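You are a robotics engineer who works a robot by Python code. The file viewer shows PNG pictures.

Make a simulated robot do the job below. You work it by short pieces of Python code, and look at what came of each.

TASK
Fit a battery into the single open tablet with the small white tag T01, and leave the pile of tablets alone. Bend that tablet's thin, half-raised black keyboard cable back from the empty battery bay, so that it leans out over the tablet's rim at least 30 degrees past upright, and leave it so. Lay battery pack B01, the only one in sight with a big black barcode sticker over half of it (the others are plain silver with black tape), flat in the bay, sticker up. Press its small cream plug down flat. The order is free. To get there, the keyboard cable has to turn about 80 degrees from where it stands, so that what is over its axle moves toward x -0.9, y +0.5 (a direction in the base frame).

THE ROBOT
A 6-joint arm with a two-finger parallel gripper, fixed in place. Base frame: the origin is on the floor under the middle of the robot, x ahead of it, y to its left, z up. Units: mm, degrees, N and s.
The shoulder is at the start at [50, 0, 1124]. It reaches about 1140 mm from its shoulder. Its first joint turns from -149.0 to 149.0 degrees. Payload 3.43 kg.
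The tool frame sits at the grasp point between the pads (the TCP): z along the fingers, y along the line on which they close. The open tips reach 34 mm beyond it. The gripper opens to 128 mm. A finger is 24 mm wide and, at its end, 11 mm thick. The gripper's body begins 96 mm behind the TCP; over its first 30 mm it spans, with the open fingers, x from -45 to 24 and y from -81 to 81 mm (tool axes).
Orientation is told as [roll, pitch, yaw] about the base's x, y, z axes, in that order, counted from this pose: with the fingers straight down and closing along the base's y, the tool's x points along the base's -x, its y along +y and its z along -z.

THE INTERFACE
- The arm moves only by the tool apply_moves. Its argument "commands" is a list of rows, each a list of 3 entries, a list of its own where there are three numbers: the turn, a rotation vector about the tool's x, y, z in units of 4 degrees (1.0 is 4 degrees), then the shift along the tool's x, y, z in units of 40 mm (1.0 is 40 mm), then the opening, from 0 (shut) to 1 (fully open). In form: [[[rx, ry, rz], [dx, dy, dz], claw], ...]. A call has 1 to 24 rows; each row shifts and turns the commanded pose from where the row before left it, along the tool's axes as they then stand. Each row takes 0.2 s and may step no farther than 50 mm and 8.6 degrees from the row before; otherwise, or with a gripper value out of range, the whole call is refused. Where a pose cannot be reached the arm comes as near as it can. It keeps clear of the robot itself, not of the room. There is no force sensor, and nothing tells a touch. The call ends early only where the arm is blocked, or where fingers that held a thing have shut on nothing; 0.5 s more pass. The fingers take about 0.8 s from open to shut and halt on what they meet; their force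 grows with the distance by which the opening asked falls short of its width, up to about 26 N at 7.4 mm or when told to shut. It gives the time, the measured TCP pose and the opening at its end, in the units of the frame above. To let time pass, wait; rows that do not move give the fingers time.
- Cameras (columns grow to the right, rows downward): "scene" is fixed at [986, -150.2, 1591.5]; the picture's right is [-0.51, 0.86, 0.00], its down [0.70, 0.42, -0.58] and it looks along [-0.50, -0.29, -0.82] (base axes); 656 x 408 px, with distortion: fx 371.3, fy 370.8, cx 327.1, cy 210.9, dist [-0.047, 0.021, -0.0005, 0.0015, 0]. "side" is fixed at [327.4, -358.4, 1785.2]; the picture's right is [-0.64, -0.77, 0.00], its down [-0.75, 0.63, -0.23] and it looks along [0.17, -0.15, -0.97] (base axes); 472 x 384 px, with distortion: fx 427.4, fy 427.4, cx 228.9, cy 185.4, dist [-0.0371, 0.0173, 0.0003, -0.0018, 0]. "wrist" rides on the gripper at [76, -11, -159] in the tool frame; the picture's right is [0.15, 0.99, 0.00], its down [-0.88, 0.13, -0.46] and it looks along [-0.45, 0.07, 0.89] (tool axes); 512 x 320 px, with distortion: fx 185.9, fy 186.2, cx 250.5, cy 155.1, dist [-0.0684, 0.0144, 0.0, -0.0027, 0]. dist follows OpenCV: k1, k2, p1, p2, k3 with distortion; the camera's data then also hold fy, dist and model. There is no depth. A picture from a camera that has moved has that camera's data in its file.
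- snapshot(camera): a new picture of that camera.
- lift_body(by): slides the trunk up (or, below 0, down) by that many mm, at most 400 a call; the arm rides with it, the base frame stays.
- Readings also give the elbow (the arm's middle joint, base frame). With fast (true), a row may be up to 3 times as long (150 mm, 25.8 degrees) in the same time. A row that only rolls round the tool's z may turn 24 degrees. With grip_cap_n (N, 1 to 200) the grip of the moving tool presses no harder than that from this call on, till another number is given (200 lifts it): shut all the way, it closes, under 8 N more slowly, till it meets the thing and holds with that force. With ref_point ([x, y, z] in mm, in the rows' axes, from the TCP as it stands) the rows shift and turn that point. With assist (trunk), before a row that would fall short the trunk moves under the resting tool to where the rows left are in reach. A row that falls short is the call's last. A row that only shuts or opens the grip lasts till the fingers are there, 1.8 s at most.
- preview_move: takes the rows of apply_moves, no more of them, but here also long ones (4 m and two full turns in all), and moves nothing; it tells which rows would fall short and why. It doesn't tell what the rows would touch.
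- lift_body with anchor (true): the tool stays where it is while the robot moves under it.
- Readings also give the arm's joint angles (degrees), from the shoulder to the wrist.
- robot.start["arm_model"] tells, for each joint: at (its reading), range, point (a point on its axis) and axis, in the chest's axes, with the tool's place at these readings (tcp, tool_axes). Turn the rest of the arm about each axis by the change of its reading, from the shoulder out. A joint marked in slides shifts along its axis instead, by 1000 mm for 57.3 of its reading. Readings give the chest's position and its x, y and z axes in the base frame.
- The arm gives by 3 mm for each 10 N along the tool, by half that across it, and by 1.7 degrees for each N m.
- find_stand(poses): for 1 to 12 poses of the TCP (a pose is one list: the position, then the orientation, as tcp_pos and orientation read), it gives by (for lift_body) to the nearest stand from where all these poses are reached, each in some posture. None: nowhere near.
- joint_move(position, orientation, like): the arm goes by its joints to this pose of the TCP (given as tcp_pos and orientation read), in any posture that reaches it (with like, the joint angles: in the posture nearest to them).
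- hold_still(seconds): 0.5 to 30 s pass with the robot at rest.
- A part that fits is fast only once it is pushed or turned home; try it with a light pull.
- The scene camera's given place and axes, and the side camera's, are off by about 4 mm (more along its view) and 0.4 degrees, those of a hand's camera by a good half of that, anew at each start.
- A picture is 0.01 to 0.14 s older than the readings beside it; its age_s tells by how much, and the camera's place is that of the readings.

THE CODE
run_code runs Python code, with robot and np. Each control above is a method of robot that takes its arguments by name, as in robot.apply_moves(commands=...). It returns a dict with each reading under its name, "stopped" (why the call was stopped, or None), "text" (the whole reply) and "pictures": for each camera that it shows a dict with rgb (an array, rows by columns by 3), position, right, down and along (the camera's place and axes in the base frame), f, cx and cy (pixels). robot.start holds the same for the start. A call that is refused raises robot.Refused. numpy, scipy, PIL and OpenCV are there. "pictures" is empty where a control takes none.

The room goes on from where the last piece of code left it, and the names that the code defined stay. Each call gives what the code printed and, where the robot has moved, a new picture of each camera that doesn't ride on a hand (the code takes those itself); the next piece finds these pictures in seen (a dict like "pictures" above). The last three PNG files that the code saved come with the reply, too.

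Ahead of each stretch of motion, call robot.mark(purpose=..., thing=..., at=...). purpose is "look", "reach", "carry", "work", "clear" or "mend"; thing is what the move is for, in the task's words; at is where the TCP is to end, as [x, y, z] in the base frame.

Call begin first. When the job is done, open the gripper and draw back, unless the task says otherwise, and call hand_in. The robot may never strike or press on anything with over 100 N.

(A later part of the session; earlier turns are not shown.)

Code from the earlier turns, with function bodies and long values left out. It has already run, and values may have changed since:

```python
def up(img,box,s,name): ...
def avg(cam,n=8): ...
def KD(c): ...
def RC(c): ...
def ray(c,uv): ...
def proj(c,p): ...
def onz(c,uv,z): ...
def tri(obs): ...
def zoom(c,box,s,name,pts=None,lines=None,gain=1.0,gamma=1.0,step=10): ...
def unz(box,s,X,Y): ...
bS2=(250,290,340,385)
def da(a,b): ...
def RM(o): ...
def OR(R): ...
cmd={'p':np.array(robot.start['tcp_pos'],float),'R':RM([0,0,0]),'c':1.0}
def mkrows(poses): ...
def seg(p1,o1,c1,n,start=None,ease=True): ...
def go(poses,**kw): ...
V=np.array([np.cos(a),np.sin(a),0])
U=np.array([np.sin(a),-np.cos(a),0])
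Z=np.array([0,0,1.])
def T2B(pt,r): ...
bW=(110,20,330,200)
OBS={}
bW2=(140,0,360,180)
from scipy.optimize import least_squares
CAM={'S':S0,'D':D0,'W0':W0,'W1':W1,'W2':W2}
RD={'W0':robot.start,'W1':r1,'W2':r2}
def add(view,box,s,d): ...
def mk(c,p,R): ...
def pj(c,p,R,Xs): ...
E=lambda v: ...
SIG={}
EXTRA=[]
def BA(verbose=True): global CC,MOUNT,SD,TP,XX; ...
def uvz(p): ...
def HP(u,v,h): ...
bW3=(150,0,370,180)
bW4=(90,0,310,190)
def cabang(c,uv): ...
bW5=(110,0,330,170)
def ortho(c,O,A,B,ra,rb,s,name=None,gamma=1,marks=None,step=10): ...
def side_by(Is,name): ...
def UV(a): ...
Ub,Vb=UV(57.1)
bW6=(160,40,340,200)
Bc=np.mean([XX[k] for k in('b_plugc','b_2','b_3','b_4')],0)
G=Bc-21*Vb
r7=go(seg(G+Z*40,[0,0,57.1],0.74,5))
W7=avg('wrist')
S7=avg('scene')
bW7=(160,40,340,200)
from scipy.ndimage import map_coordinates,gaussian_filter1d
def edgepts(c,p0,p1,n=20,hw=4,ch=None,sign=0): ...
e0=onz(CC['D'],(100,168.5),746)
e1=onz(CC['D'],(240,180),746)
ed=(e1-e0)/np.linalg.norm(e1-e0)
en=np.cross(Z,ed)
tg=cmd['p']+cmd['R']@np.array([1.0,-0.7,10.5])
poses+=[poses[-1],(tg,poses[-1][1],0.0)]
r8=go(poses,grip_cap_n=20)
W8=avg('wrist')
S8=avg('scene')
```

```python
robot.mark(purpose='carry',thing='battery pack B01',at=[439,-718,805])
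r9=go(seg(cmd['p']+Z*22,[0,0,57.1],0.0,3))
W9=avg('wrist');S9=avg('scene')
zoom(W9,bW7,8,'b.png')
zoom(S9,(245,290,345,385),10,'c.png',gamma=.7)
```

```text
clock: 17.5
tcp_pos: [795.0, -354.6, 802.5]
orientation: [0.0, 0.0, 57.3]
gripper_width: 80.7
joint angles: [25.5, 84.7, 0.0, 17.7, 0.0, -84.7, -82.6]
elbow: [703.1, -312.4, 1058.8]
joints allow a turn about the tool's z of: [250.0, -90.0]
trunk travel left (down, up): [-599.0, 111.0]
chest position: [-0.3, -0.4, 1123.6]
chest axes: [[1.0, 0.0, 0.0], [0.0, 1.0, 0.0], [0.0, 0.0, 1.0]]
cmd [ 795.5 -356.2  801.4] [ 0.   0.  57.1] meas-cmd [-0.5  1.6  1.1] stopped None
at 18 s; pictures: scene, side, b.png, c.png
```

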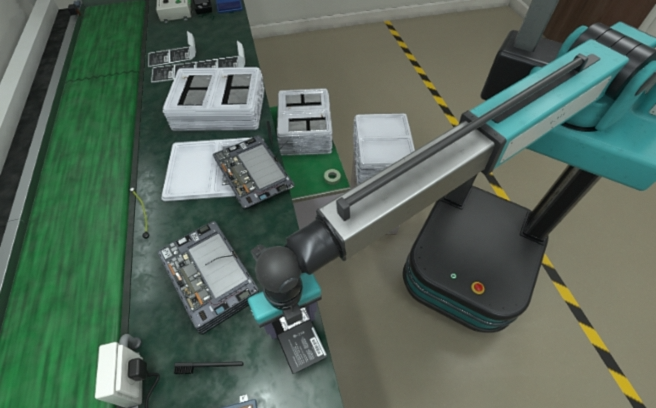

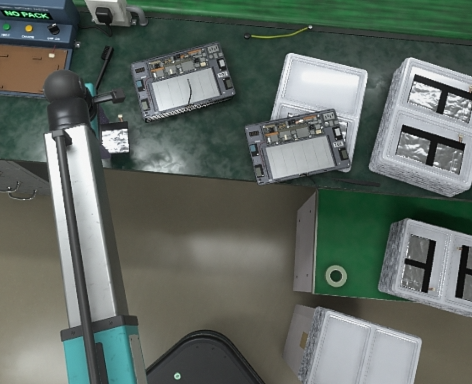

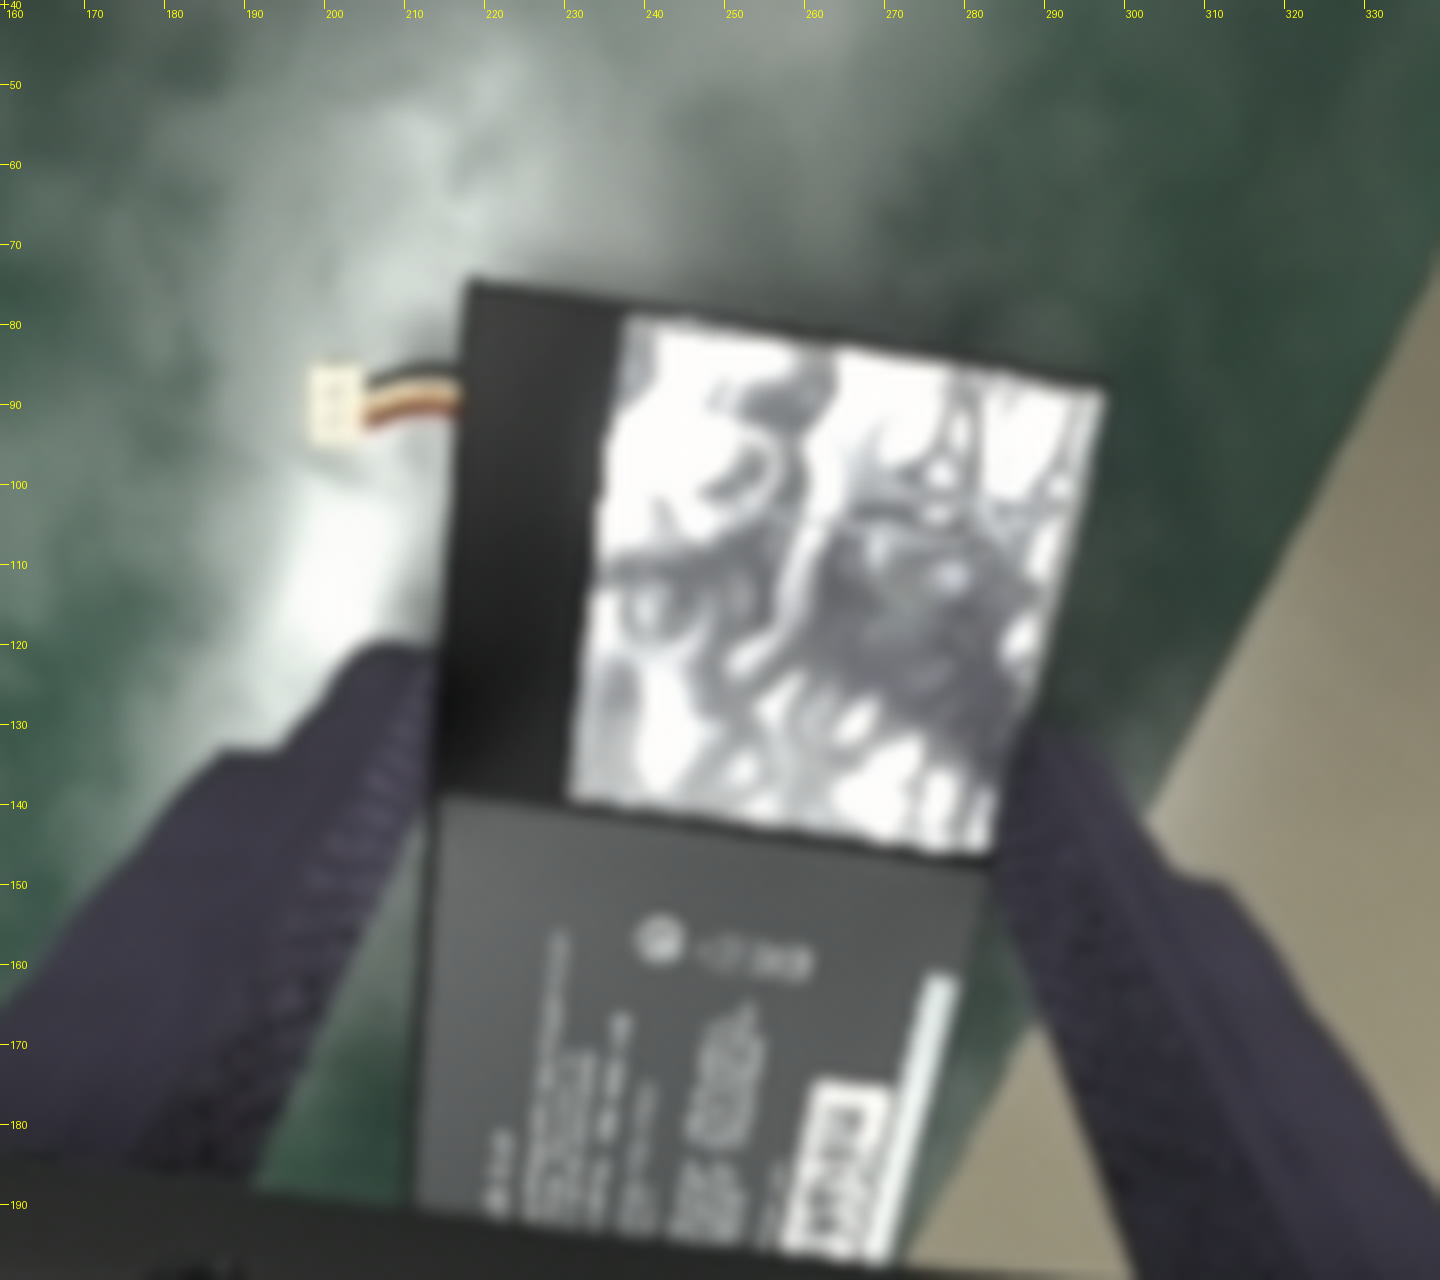

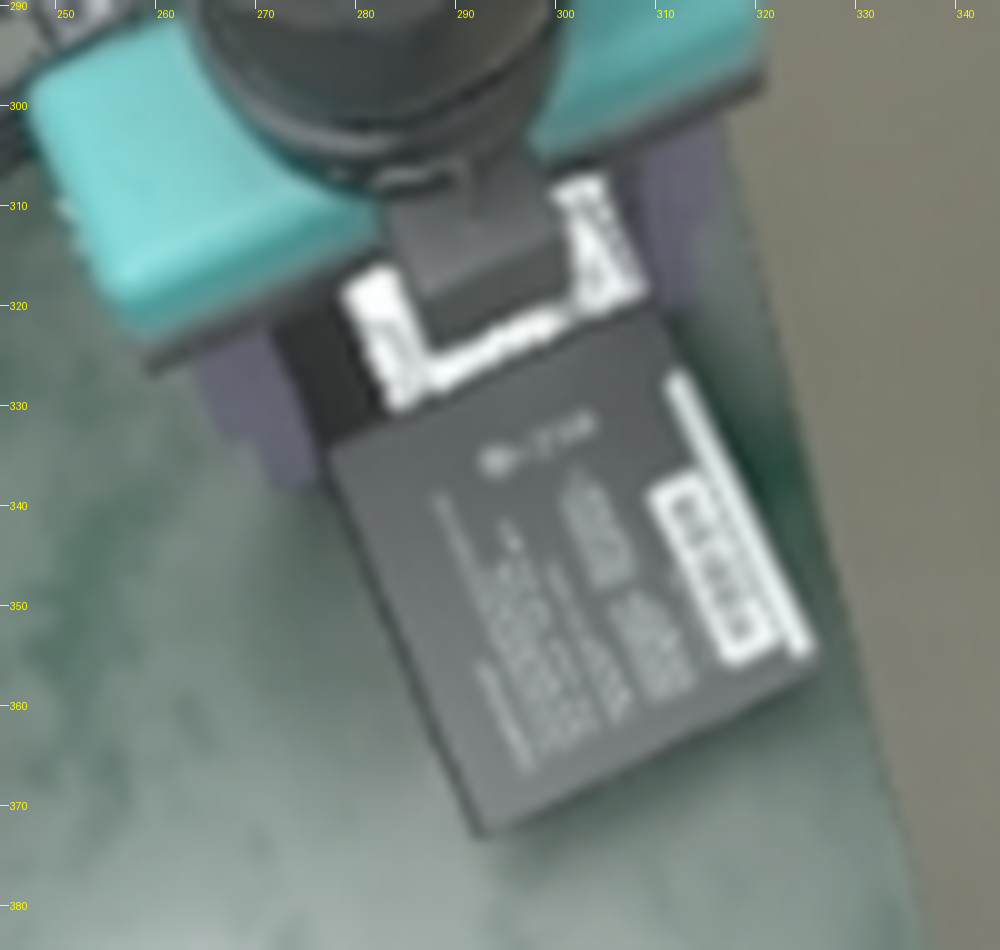

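```python
EXTRA.append(lambda d,T:(d['logo'][2]-(T['W8'][0][2]-34)-3.0)/0.7)
BA(False)
for k in('b_plugc','b_2','b_3','b_4','logo','plug'): print(k,XX[k].round(1),'tool',(TP['W8'][1].T@(XX[k]-TP['W8'][0])).round(1))
for k in('bay_socketcorner','bay_hingeT','bay_hingeL','bay_boardL','socket','cablebase','tag','s3','s4','knob'): print(k,XX[k].round(1),SD[k].round(1))
WT=mk(W9,*MOUNT)
def edgefit(c,O,A,B,a0,b0,a1,b1,sign=0,hw=2.5,n=25,ch=None):
    pts=edgepts(c,O+a0*A+b0*B,O+a1*A+b1*B,n=n,hw=hw,sign=sign,ch=ch)
    q=np.array([onz(c,u,O[2]) for u in pts])-O;a,b=q@A,q@B
    if abs(a1-a0)>abs(b1-b0): t,y,T=a,b,[a0,a1]
    else: t,y,T=b,a,[b0,b1]
    m=np.ones(len(t),bool)
    for _ in range(3):
        co=np.polyfit(t[m],y[m],1);e=y-np.polyval(co,t);m=np.abs(e)<max(.3,2*np.std(e[m]))
    return np.polyval(co,T).round(2),round(float(np.std(e[m])),2)
BC=np.mean([XX[k] for k in('bay_socketcorner','bay_hingeT','bay_hingeL','bay_boardL')],0);print(BC)
for k in('W1','W2','W3','W4','W5','S','D'):
    e=70 if k not in('W2','W3','W5') else 30
    print(k,'L',edgefit(CC[k],BC,-U,V,-41.5,-70,-41.5,e),'R',edgefit(CC[k],BC,-U,V,41.5,-70,41.5,e),'T',edgefit(CC[k],BC,-U,V,-35,-79,35,-79),'B',edgefit(CC[k],BC,-U,V,-35,79,25,79) if k not in('W2','W3') else '')
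ex,ey=np.array([1.,0,0]),np.array([0,1.,0])
for z in(31,33):
    O=np.array([0,0,z]);print(z,'L',edgefit(WT,O,ey,-ex,-40.5,-38,-40.5,-20),'R',edgefit(WT,O,ey,-ex,40,-52,40,-20),'T',edgefit(WT,O,ey,-ex,-37,-57.5,-24,-57.5),'Tsilv',edgefit(WT,O,ey,-ex,-15,-55.5,35,-55.5),'mid',edgefit(WT,O,ey,-ex,-15,9,35,9))
ortho(WT,np.array([0,0,31.5]),ey,-ex,(-70,60),(-70,85),8,'a.png',gamma=.7,marks=[[(-40.4,80),(-40.4,-57),(40.4,-57),(40.4,80)]])
```

```text
cost 99.10652130521774 279
[[-4.16 -0.24 -4.83  0.19  0.22  0.27]
 [-0.72 -0.55 -1.91  0.   -0.32  0.28]
 [-0.88 -0.28 -0.4   0.31  0.02 -0.06]
 [ 0.03  0.02  0.01  0.01 -0.01  0.01]
 [ 0.21  0.26 -0.13  0.02 -0.   -0.  ]
 [-0.57 -0.78 -0.12 -0.03  0.03  0.04]
 [-0.13  0.04  0.23 -0.   -0.01 -0.  ]
 [ 0.34 -0.09  0.35 -0.02 -0.03 -0.03]
 [ 0.08  0.46 -0.18  0.04 -0.    0.02]
 [ 0.11 -0.16  0.11  0.02  0.01 -0.03]
 [-0.04  0.27 -0.02  0.    0.    0.  ]
 [ 0.    0.   -0.19  0.    0.    0.  ]]
b_plugc [ 798.2 -425.4  750.5] tool [ 57.6 -40.1  32.8]
b_2 [ 730.3 -382.3  750.4] tool [58.1 40.3 32.8]
b_3 [ 815.5 -250.8  750.9] tool [-98.6  39.8  32.2]
b_4 [ 882.5 -293.9  751. ] tool [-98.7 -39.8  32.2]
logo [ 815.4 -334.8  751.8] tool [-27.9  -5.5  31.5]
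plug [ 817.6 -419.5  758.2] tool [ 42.1 -53.2  25.2]
bay_socketcorner [ 448.4 -788.2  763. ] [0.5 0.5 1.4]
bay_hingeT [ 374.8 -750.3  763.1] [0.4 0.5 1.4]
bay_hingeL [ 448.4 -611.4  764.9] [1.  1.1 1.8]
bay_boardL [ 521.8 -649.7  764.6] [1.  0.8 1.7]
socket [ 468.1 -779.5  766.6] [0.5 0.5 1.3]
cablebase [ 407.7 -675.1  767.9] [0.6 0.8 2. ]
tag [ 412.  -795.2  766.4] [0.5 0.5 1.4]
s3 [ 357.3 -778.   766.4] [0.5 0.5 1.7]
s4 [ 373.1 -762.8  765.3] [0.4 0.5 1.7]
knob [ 795.9 -823.6  753.1] [1.7 1.4 2.1]
[ 448.3324025  -699.89905289  763.89545262]
W1 L (array([-40.96, -42.2 ]), 0.41) R (array([41.81, 42.35]), 0.21) T (array([-78.66, -79.42]), 0.12) B (array([79.34, 79.12]), 0.37)
W2 L (array([-41.74, -42.27]), 0.23) R (array([40.84, 41.89]), 0.27) T (array([-78.94, -78.84]), 0.12) B 
W3 L (array([-41.48, -41.98]), 0.18) R (array([40.5 , 40.97]), 0.17) T (array([-78.74, -79.02]), 0.15) B 
W4 L (array([-41.01, -40.27]), 0.22) R (array([41.6 , 41.73]), 0.09) T (array([-78.74, -78.84]), 0.23) B (array([78.55, 79.19]), 0.14)
W5 L (array([-41.19, -40.94]), 0.15) R (array([41.91, 42.21]), 0.12) T (array([-78.68, -79.39]), 0.14) B (array([79.23, 79.17]), 0.22)
S L (array([-41.59, -40.89]), 0.45) R (array([41.56, 41.85]), 0.2) T (array([-77.74, -78.04]), 0.57) B (array([77.45, 77.54]), 0.27)
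D L (array([-40.84, -40.78]), 0.37) R (array([41.13, 41.5 ]), 0.23) T (array([-78.84, -79.14]), 0.66) B (array([79.4 , 79.09]), 0.28)
31 L (array([-39.84, -40.02]), 0.1) R (array([39.28, 39.32]), 0.18) T (array([-58.42, -58.56]), 0.05) Tsilv (array([-56.63, -57.06]), 0.1) mid (array([6.86, 7.05]), 0.08)
33 L (array([-40.13, -40.34]), 0.1) R (array([39.8 , 39.92]), 0.21) T (array([-58.25, -58.39]), 0.06) Tsilv (array([-56.54, -56.82]), 0.15) mid (array([7.39, 7.77]), 0.14)
at 18 s; pictures: a.png
```

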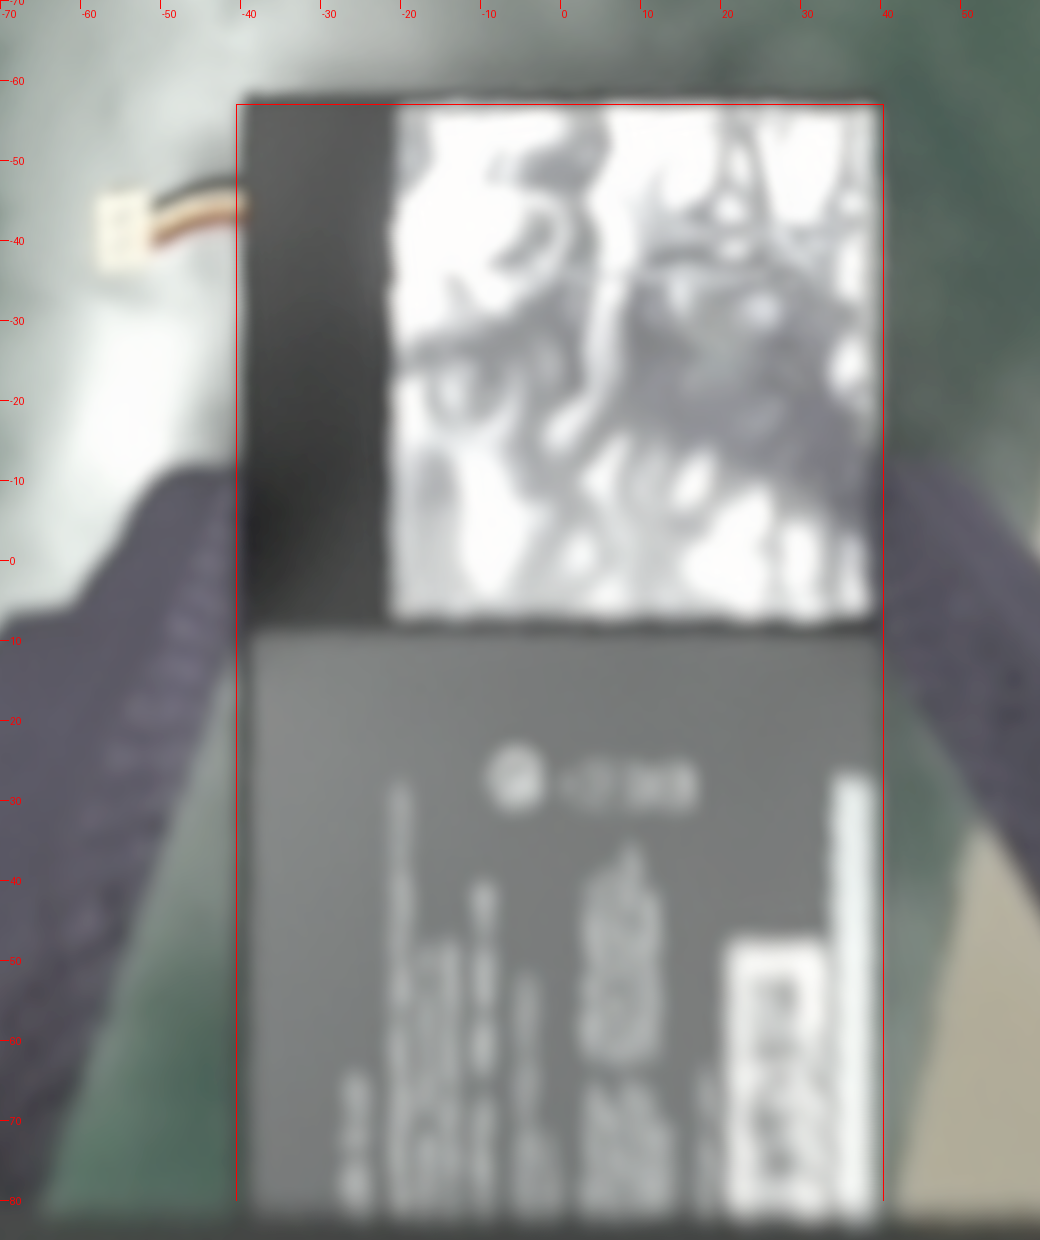

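```python
tg=BC-19.8*V+Z*(34+17)
robot.mark(purpose='carry',thing='battery pack B01',at=(BC-19.8*V+Z*39).round(1).tolist())
n=16;poses=seg(tg,[0,0,62],0.0,n)
p0=cmd['p'].copy();P2=[]
for i,(p,R,c) in enumerate(poses):
    t=(i+1)/n;s=3*t*t-2*t**3
    q=p0+(tg-p0)*s;q[2]+=48*np.sin(np.pi*t**0.75)**0.9 if t<1 else 0
    P2.append((q,R,c))
print([np.round(p[0]).tolist() for p in P2],max(np.linalg.norm(r[1])*40 for r in mkrows(P2)))
r10=go(P2)
W10=avg('wrist');S10=avg('scene');D10=avg('side')
bW10=(140,0,350,200)
zoom(W10,bW10,7,'b.png')
zoom(S10,(200,110,305,220),10,'c.png',gamma=.8)
```

```text
[[791.0, -360.0, 822.0], [780.0, -372.0, 833.0], [763.0, -390.0, 841.0], [740.0, -413.0, 847.0], [713.0, -440.0, 851.0], [683.0, -470.0, 854.0], [651.0, -503.0, 855.0], [617.0, -537.0, 854.0], [584.0, -570.0, 853.0], [552.0, -603.0, 850.0], [522.0, -634.0, 846.0], [495.0, -661.0, 842.0], [472.0, -684.0, 836.0], [454.0, -702.0, 830.0], [443.0, -713.0, 823.0], [439.0, -717.0, 815.0]] 47.352685892840015
clock: 21.2
tcp_pos: [439.2, -717.5, 815.5]
orientation: [-0.2, 0.1, 61.8]
gripper_width: 80.7
joint angles: [61.5, 85.6, 0.0, 17.0, 0.0, -85.4, -123.3]
elbow: [390.0, -626.9, 1069.9]
joints allow a turn about the tool's z of: [290.0, -40.0]
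trunk travel left (down, up): [-599.0, 111.0]
chest position: [-0.4, -0.4, 1123.6]
chest axes: [[1.0, 0.0, 0.0001], [0.0, 1.0, 0.0], [-0.0001, 0.0, 1.0]]
cmd [ 439.  -717.4  814.9] [ 0.  0. 62.] meas-cmd [ 0.2 -0.1  0.6] stopped None
at 21 s; pictures: scene, side, b.png, c.png
```

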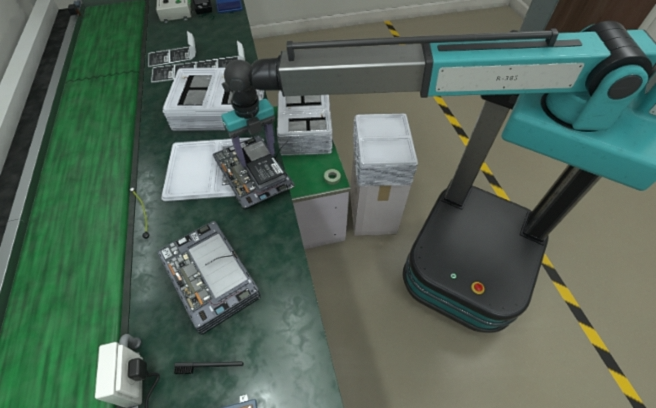

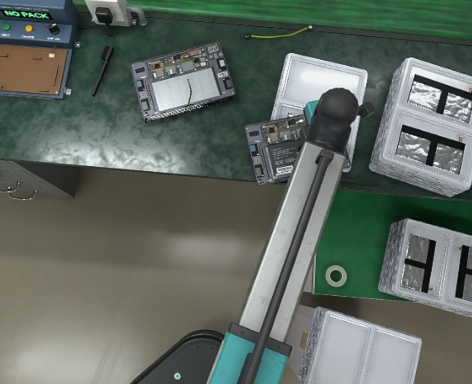

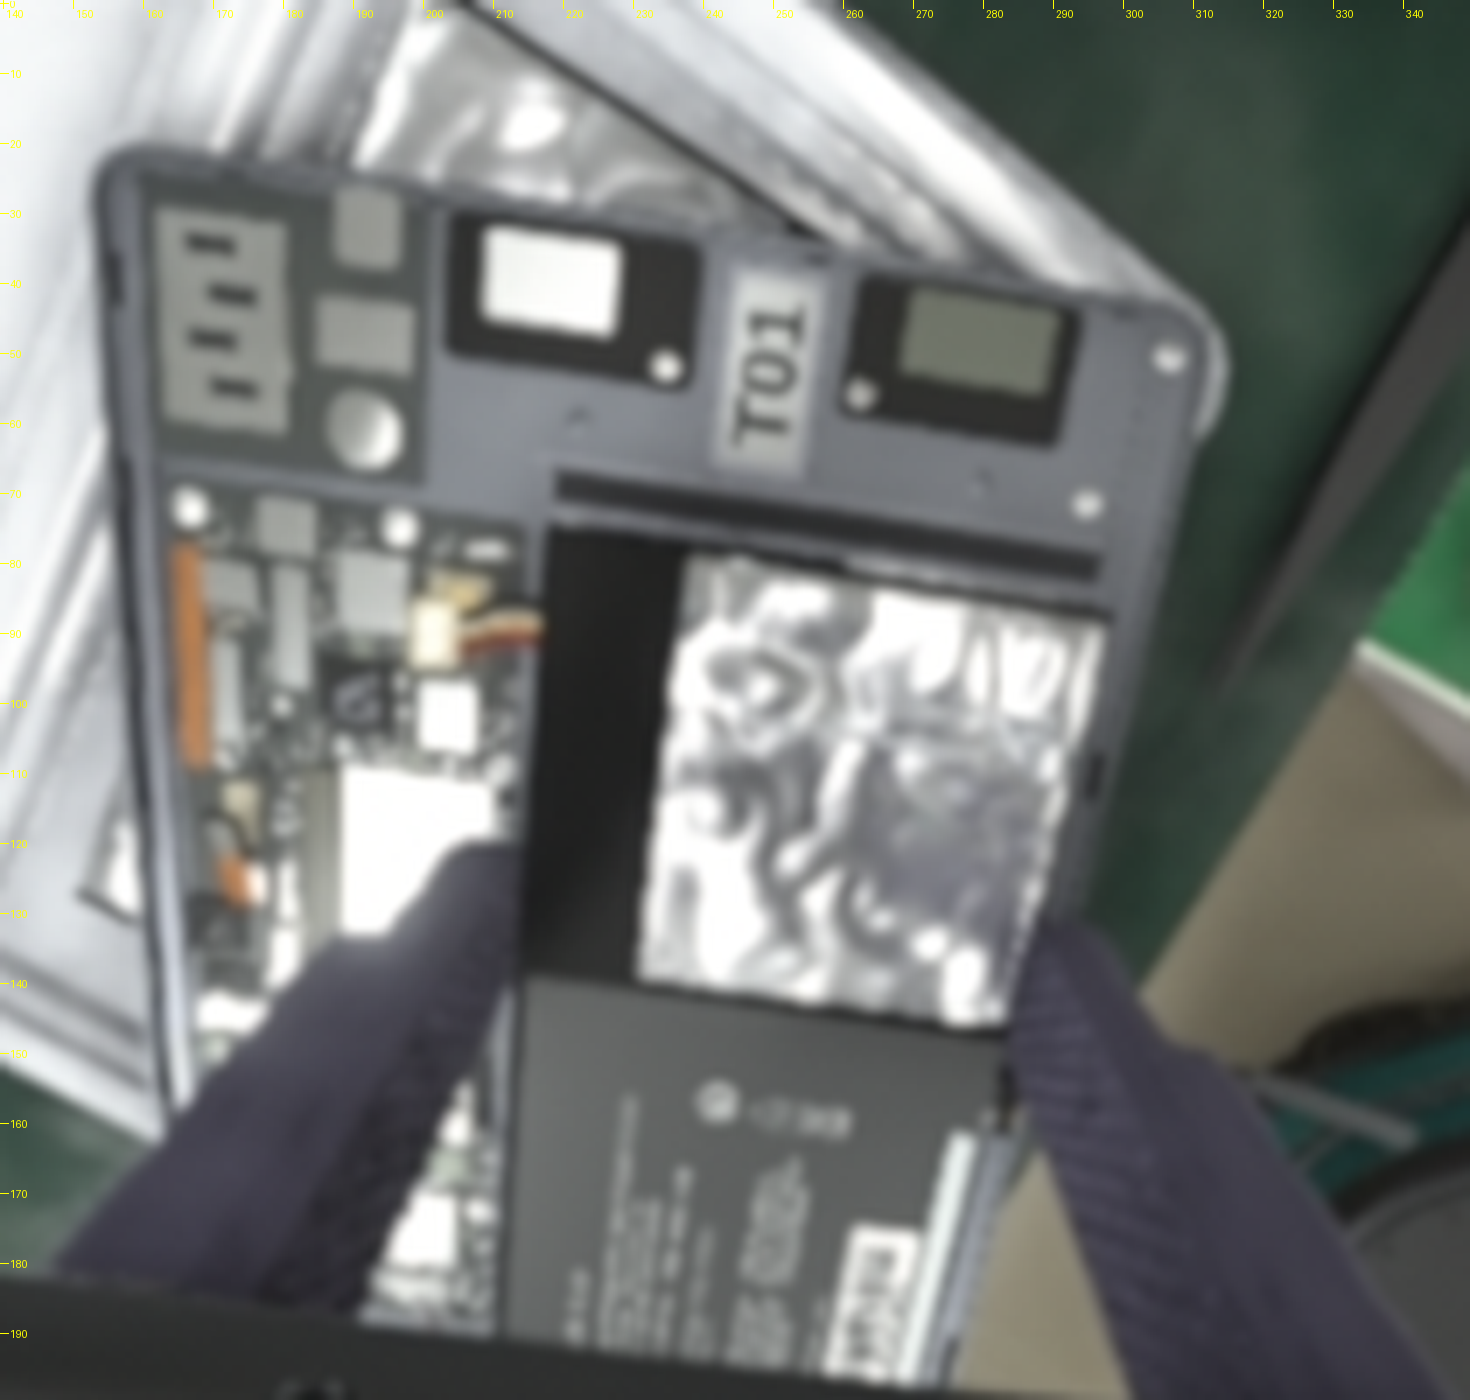

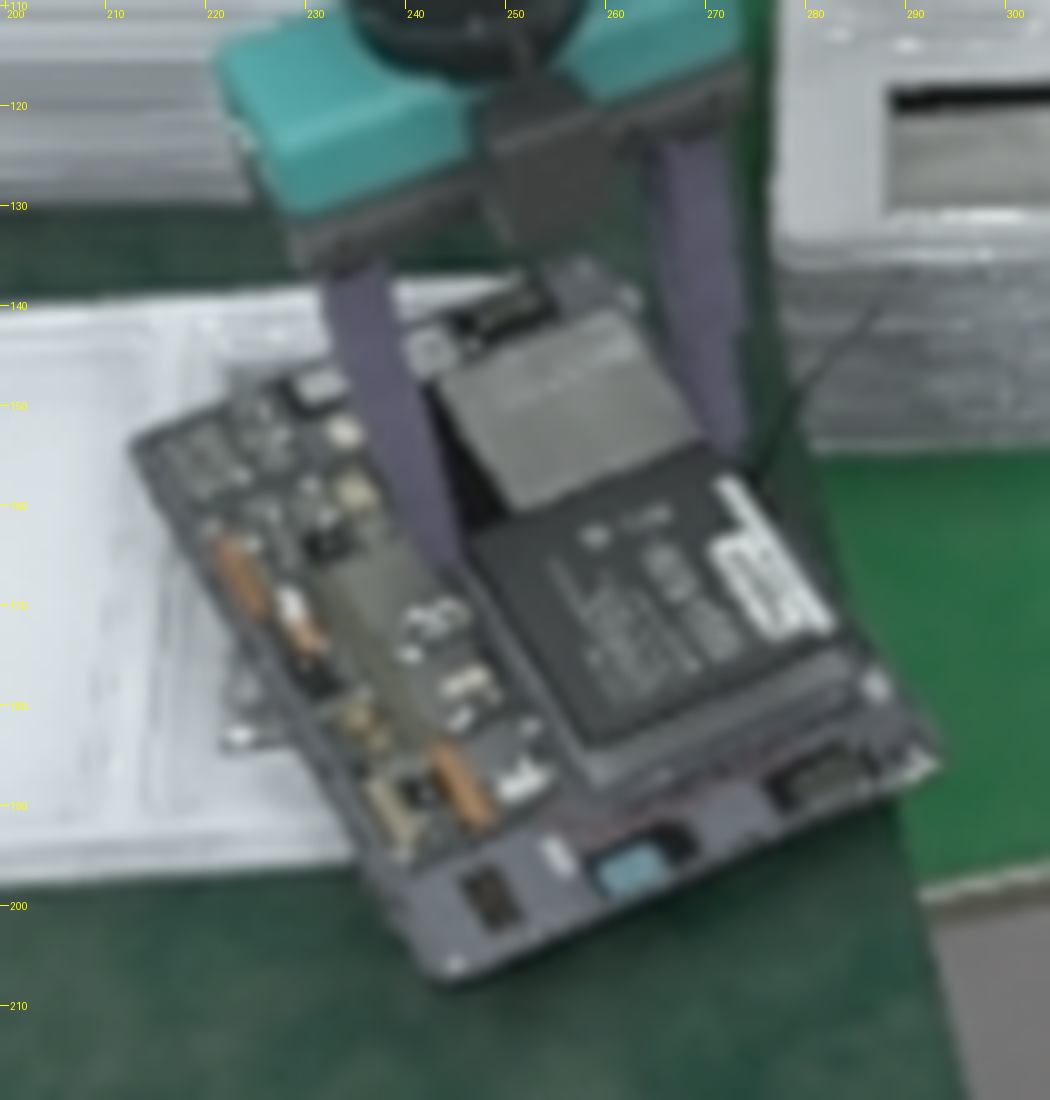

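```python
CAM['W10']=W10;RD['W10']=r10
add('W10',bW10,7,{'tag':(767,373),'white':(551,281),'spk2':(981,341),'s1':(666,367),'s2':(860,394),'s3':(1169,358),'s4':(1087,504),'s5':(190,508),'sl1':(210,244),'sl2':(233,294),'sl3':(212,339),'sl4':(234,388),'notch':(1096,775),'s6':(400,529),'chip':(353,702),'dot':(281,705),'strip0':(556,484),'strip1':(1099,568)})
add('W4',bW4,7,{'notch':(968,618),'s6':(280,382),'chip':(261,551),'dot':(190,559),'strip0':(414,336),'strip1':(941,407),'s7':(407,623),'shield':(332,713),'s8':(241,870)})
add('W5',bW5,7,{'notch':(1002,519),'s6':(418,306),'chip':(389,452),'dot':(326,463),'strip0':(540,270),'strip1':(987,336),'s7':(511,521),'shield':(443,602),'s8':(346,743)})
add('W3',bW3,7,{'notch':(1057,681),'s6':(432,448),'chip':(390,601),'dot':(321,611),'strip0':(574,409),'strip1':(1060,487),'shield':(437,758)})
add('W2',bW2,7,{'notch':(1101,639),'s6':(572,441),'chip':(536,574),'strip0':(693,410),'strip1':(1106,474),'shield':(570,708)})
add('W1',bW,7,{'notch':(932,459),'s6':(430,283),'chip':(405,406),'strip0':(535,252),'strip1':(918,307),'s7':(510,461)})
for k in('strip0','strip1','chip','shield','notch'):SIG[k]=.45
BA(False)
BC=np.mean([XX[k] for k in('bay_socketcorner','bay_hingeT','bay_hingeL','bay_boardL')],0);print(BC)
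def bay(p): d=np.array(p)-BC;return np.round([-d@U,d@V,d[2]],2)
for k in('bay_socketcorner','bay_hingeT','bay_hingeL','bay_boardL','socket','cablebase','notch','shield','s7','s6','s8','dot','chip','strip0','strip1','tag','s4','s3','blue','spk','darkrect'): print(k,bay(XX[k]),{v:round(float(np.linalg.norm(proj(CC[v],XX[k])[0]-uv)),1) for v,uv in OBS[k].items()})
def batt(k):
    pt,Rt=TP[k];print('tcp',bay(pt),OR(Rt).round(2))
    for nm,q in dict(c1=[58.2,-40.4,34],c2=[58.2,40.4,34],c3=[-98,40.4,34],c4=[-98,-40.4,34],plug=[42.3,-53.2,25.2]).items(): print(nm,bay(pt+Rt@np.array(q)))
batt('W10')
WT=mk(W10,*MOUNT);O=np.array([0,0,31.5])
print('R',edgefit(WT,O,ey,-ex,40,-52,40,-20),'T',edgefit(WT,O,ey,-ex,-37,-57.5,-24,-57.5),'silvL',edgefit(WT,O,ey,-ex,-21,-50,-21,3),'bar',edgefit(WT,O,ey,-ex,34,30,34,45),'lab',edgefit(WT,O,ey,-ex,20.5,50,20.5,78))
WT=mk(W9,*MOUNT)
print('R',edgefit(WT,O,ey,-ex,40,-52,40,-20),'T',edgefit(WT,O,ey,-ex,-37,-57.5,-24,-57.5),'silvL',edgefit(WT,O,ey,-ex,-21,-50,-21,3),'bar',edgefit(WT,O,ey,-ex,34,30,34,45),'lab',edgefit(WT,O,ey,-ex,20.5,50,20.5,78),'Lfar',edgefit(WT,O,ey,-ex,-40.5,25,-40.5,75,ch=[0,1,0],hw=1))
```

```text
cost 118.72783384944782 362
[[-4.14  0.12 -4.7   0.18  0.24  0.26]
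 [-0.8  -0.51 -1.71 -0.   -0.33  0.29]
 [-0.98 -0.2  -0.45  0.28  0.03 -0.05]
 [ 0.04  0.02  0.01  0.   -0.01  0.  ]
 [ 0.22  0.24 -0.07  0.02 -0.   -0.  ]
 [-0.55 -0.85 -0.05 -0.04  0.03  0.03]
 [-0.17 -0.01  0.39 -0.01 -0.01 -0.01]
 [ 0.41 -0.2   0.36 -0.02 -0.04 -0.04]
 [ 0.04  0.4  -0.14  0.03  0.    0.03]
 [ 0.11 -0.16  0.12  0.02  0.01 -0.03]
 [-0.03  0.24 -0.02  0.    0.    0.  ]
 [ 0.    0.   -0.19  0.    0.    0.  ]
 [-0.02  0.32 -0.35  0.01  0.01  0.02]]
[ 448.31957562 -700.03669428  764.07356833]
bay_socketcorner [-41.47 -77.95  -0.78] {'S': 0.7, 'D': 0.3, 'W1': 0.2, 'W2': 0.1, 'W3': 0.5, 'W4': 0.1, 'W5': 0.0}
bay_hingeT [ 41.24 -79.    -0.69] {'S': 0.1, 'D': 0.3, 'W1': 0.1, 'W2': 0.2, 'W3': 0.7, 'W4': 0.2, 'W5': 0.5}
bay_hingeL [41.5  78.17  0.87] {'S': 0.3, 'D': 0.2, 'W4': 0.1}
bay_boardL [-41.27  78.78   0.6 ] {'S': 0.3, 'D': 0.6, 'W1': 1.0, 'W4': 0.3, 'W5': 0.2}
socket [-54.8  -61.03   2.75] {'S': 0.4, 'D': 0.1, 'W1': 0.2, 'W2': 0.1, 'W3': 0.2, 'W4': 0.3, 'W5': 0.1}
cablebase [47.48  2.79  4.  ] {'S': 0.5, 'D': 0.4, 'W1': 0.4, 'W2': 0.4, 'W3': 0.4, 'W4': 0.1, 'W5': 0.5}
notch [ 47.67 -51.07   2.69] {'W10': 0.2, 'W4': 0.1, 'W5': 0.2, 'W3': 0.2, 'W2': 0.0, 'W1': 0.2}
shield [-60.83 -20.79   2.83] {'W4': 0.1, 'W5': 0.2, 'W3': 0.2, 'W2': 0.0}
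s7 [-48.31 -37.08  -1.33] {'W4': 0.1, 'W5': 0.0, 'W1': 0.1}
s6 [-64.83 -72.62   0.5 ] {'W10': 0.2, 'W4': 0.1, 'W5': 0.3, 'W3': 0.2, 'W2': 0.1, 'W1': 0.1}
s8 [-83.15  11.43   0.79] {'W4': 0.1, 'W5': 0.1}
dot [-82.77 -43.74   2.04] {'W10': 0.1, 'W4': 0.1, 'W5': 0.2, 'W3': 0.2}
chip [-70.43 -46.67   2.52] {'W10': 1.0, 'W4': 0.4, 'W5': 0.4, 'W3': 0.5, 'W2': 0.5, 'W1': 0.0}
strip0 [-41.77 -81.73   1.91] {'W10': 0.2, 'W4': 0.1, 'W5': 0.1, 'W3': 0.2, 'W2': 0.3, 'W1': 0.1}
strip1 [ 40.52 -82.15   2.42] {'W10': 0.1, 'W4': 0.1, 'W5': 0.3, 'W3': 0.3, 'W2': 0.3, 'W1': 0.0}
tag [ -12.69 -101.09    2.6 ] {'S': 0.1, 'D': 0.2, 'W1': 0.2, 'W2': 0.0, 'W3': 0.1, 'W4': 0.2, 'W5': 0.2, 'W10': 0.2}
s4 [ 36.88 -90.77   1.58] {'W2': 0.2, 'W1': 0.3, 'W3': 0.2, 'W4': 0.1, 'W5': 0.1, 'W10': 0.1}
s3 [  43.7  -111.64    2.74] {'W2': 0.1, 'W1': 0.1, 'W3': 0.1, 'W4': 0.2, 'W5': 0.2, 'W10': 0.0}
blue [-45.91 110.63   2.44] {'S': 0.6, 'D': 0.1, 'W1': 0.3, 'W2': 0.7}
spk [ 15.54 110.45   3.08] {'S': 0.5, 'D': 0.3, 'W1': 0.1}
darkrect [-82.91  99.97   1.92] {'S': 0.1, 'D': 0.2, 'W1': 0.1, 'W2': 0.2, 'W5': 0.2}
tcp [ -0.09 -19.35  51.24] [-0.22  0.16 61.74]
c1 [-40.36 -77.82  17.56]
c2 [ 40.44 -77.46  17.25]
c3 [39.74 78.73 16.81]
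c4 [-41.06  78.37  17.12]
plug [-53.2  -61.96  26.37]
R (array([39.48, 39.6 ]), 0.13) T (array([-58.4 , -58.92]), 0.11) silvL (array([-20.55, -21.16]), 0.12) bar (array([34.22, 34.16]), 0.07) lab (array([20.83, 21.06]), 0.1)
R (array([39.44, 39.46]), 0.22) T (array([-58.36, -58.56]), 0.05) silvL (array([-20.53, -21.14]), 0.13) bar (array([34.2 , 34.12]), 0.05) lab (array([20.82, 21.08]), 0.11) Lfar (array([-40.69, -41.2 ]), 0.07)
at 21 s; pictures: none, as the robot has not moved
```

```python
tg=cmd['p']-Z*12.3-0.2*V-0.1*U
robot.mark(purpose='carry',thing='battery pack B01',at=tg.round(1).tolist())
r11=go(seg(tg,[0,0,62.35],0.0,4))
W11=avg('wrist');S11=avg('scene');D11=avg('side');CAM['W11']=W11;RD['W11']=r11
def track(src,dst,names,cd,half=7):
    # warp src patch via the level plane of each landmark into dst's predicted view, then refine by ECC
    out={}
    gs=CAM[src]['rgb'].astype(np.float32).mean(2);gd=cd['rgb'].astype(np.float32).mean(2)
    for k in names:
        if src not in OBS[k]: continue
        P0=onz(CC[src],OBS[k][src],XX[k][2]);g=np.arange(-half,half+.01,.5);ga,gb=np.meshgrid(g,g);Q=P0+ga.reshape(-1,1)*U+gb.reshape(-1,1)*V
        us=proj(CC[src],Q);ud=proj(cd,Q);a=map_coordinates(gs,[us[:,1],us[:,0]],order=3);a=(a-a.mean())/a.std()
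        if ud.min()<2: continue
        from scipy.ndimage import spline_filter
        sp=spline_filter(gd)
        def f(t):
            b=map_coordinates(sp,[ud[:,1]+t[1],ud[:,0]+t[0]],order=3,prefilter=False);return (b-b.mean())/b.std()-a
        s=least_squares(f,[0.01,0.01],diff_step=None,x_scale=1.0)
        ncc=1-s.cost/len(a)
        if ncc>.85: out[k]=tuple(proj(cd,P0)[0]+s.x)
        print(k,s.x.round(2),round(ncc,2),end=' | ')
    print();return out
def predcam(W,r):
    Rt=RM(r['orientation']);return mk(W,np.array(r['tcp_pos'])+Rt@MOUNT[0],MOUNT[1]@Rt.T)
LM=['tag','white','spk2','s1','s2','s3','s4','s5','s6','sl1','sl2','sl3','sl4','chip','dot']
for k,uv in track('W10','W11',[k for k in LM if k not in('white','spk2')],predcam(W11,r11)).items(): OBS[k]['W11']=uv
BA(False);BC=np.mean([XX[k] for k in('bay_socketcorner','bay_hingeT','bay_hingeL','bay_boardL')],0);batt('W11')
zoom(W11,(170,40,350,200),8,'b.png',gamma=.7)
zoom(S11,(200,110,305,220),10,'c.png',gamma=.7)
side_by([ortho(mk(c,CC[k]['position'],RC(CC[k])),BC+Z*3,-U,V,(-70,55),(-100,100),5,gamma=.6)[0] for k,c in(('W11',W11),('S',S11),('D',D11))],'a.png')
```

```text
clock: 22.3
tcp_pos: [438.7, -718.0, 804.4]
orientation: [-0.1, 0.2, 62.3]
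gripper_width: 80.7
joint angles: [61.5, 84.8, 0.0, 17.1, 0.0, -84.6, -123.8]
elbow: [390.1, -628.3, 1060.5]
joints allow a turn about the tool's z of: [290.0, -40.0]
trunk travel left (down, up): [-599.0, 111.0]
chest position: [-0.4, -0.4, 1123.6]
chest axes: [[1.0, 0.0, 0.0001], [0.0, 1.0, 0.0], [-0.0001, 0.0, 1.0]]
cmd [ 438.9 -717.5  802.6] [ 0.    0.   62.35] meas-cmd [-0.2 -0.5  1.8] stopped None
tag [-0.06 -0.44] 0.97 | s1 [-0.1  -0.41] 0.99 | s2 [ 0.11 -0.53] 0.99 | s3 [ 0.15 -0.52] 0.93 | s4 [ 0.05 -0.33] 0.99 | s5 [-0.21 -0.17] 0.98 | s6 [-0.14 -0.24] 0.99 | sl1 [-0.35 -0.38] 1.0 | sl2 [-0.34 -0.37] 0.99 | sl3 [-0.31 -0.37] 0.99 | sl4 [-0.34 -0.37] 0.99 | chip [-0.15 -0.15] 0.93 | dot [-0.19 -0.17] 0.97 | 
cost 124.69130700766242 388
[[-4.28  0.32 -4.62  0.18  0.26  0.26]
 [-0.86 -0.45 -1.7  -0.01 -0.33  0.29]
 [-1.03 -0.12 -0.47  0.26  0.05 -0.04]
 [ 0.04  0.02  0.01  0.   -0.01  0.  ]
 [ 0.23  0.23 -0.04  0.02 -0.   -0.  ]
 [-0.54 -0.86 -0.03 -0.04  0.03  0.03]
 [-0.15 -0.04  0.42 -0.01 -0.01 -0.  ]
 [ 0.43 -0.24  0.41 -0.02 -0.04 -0.04]
 [ 0.06  0.37 -0.11  0.03 -0.    0.03]
 [ 0.11 -0.16  0.12  0.02  0.01 -0.03]
 [-0.03  0.23 -0.02  0.    0.    0.  ]
 [ 0.    0.   -0.19  0.    0.    0.  ]
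 [ 0.01  0.28 -0.31  0.01  0.    0.02]
 [-0.14  0.18 -0.2   0.01  0.01 -0.  ]]
tcp [  0.22 -20.12  39.83] [-0.16  0.17 62.29]
c1 [-40.57 -78.21   6.11]
c2 [ 40.22 -78.63   5.89]
c3 [41.03 77.57  5.43]
c4 [-39.77  77.99   5.65]
plug [-53.27 -62.22  14.9 ]
at 22 s; pictures: scene, side, b.png, c.png, a.png
```

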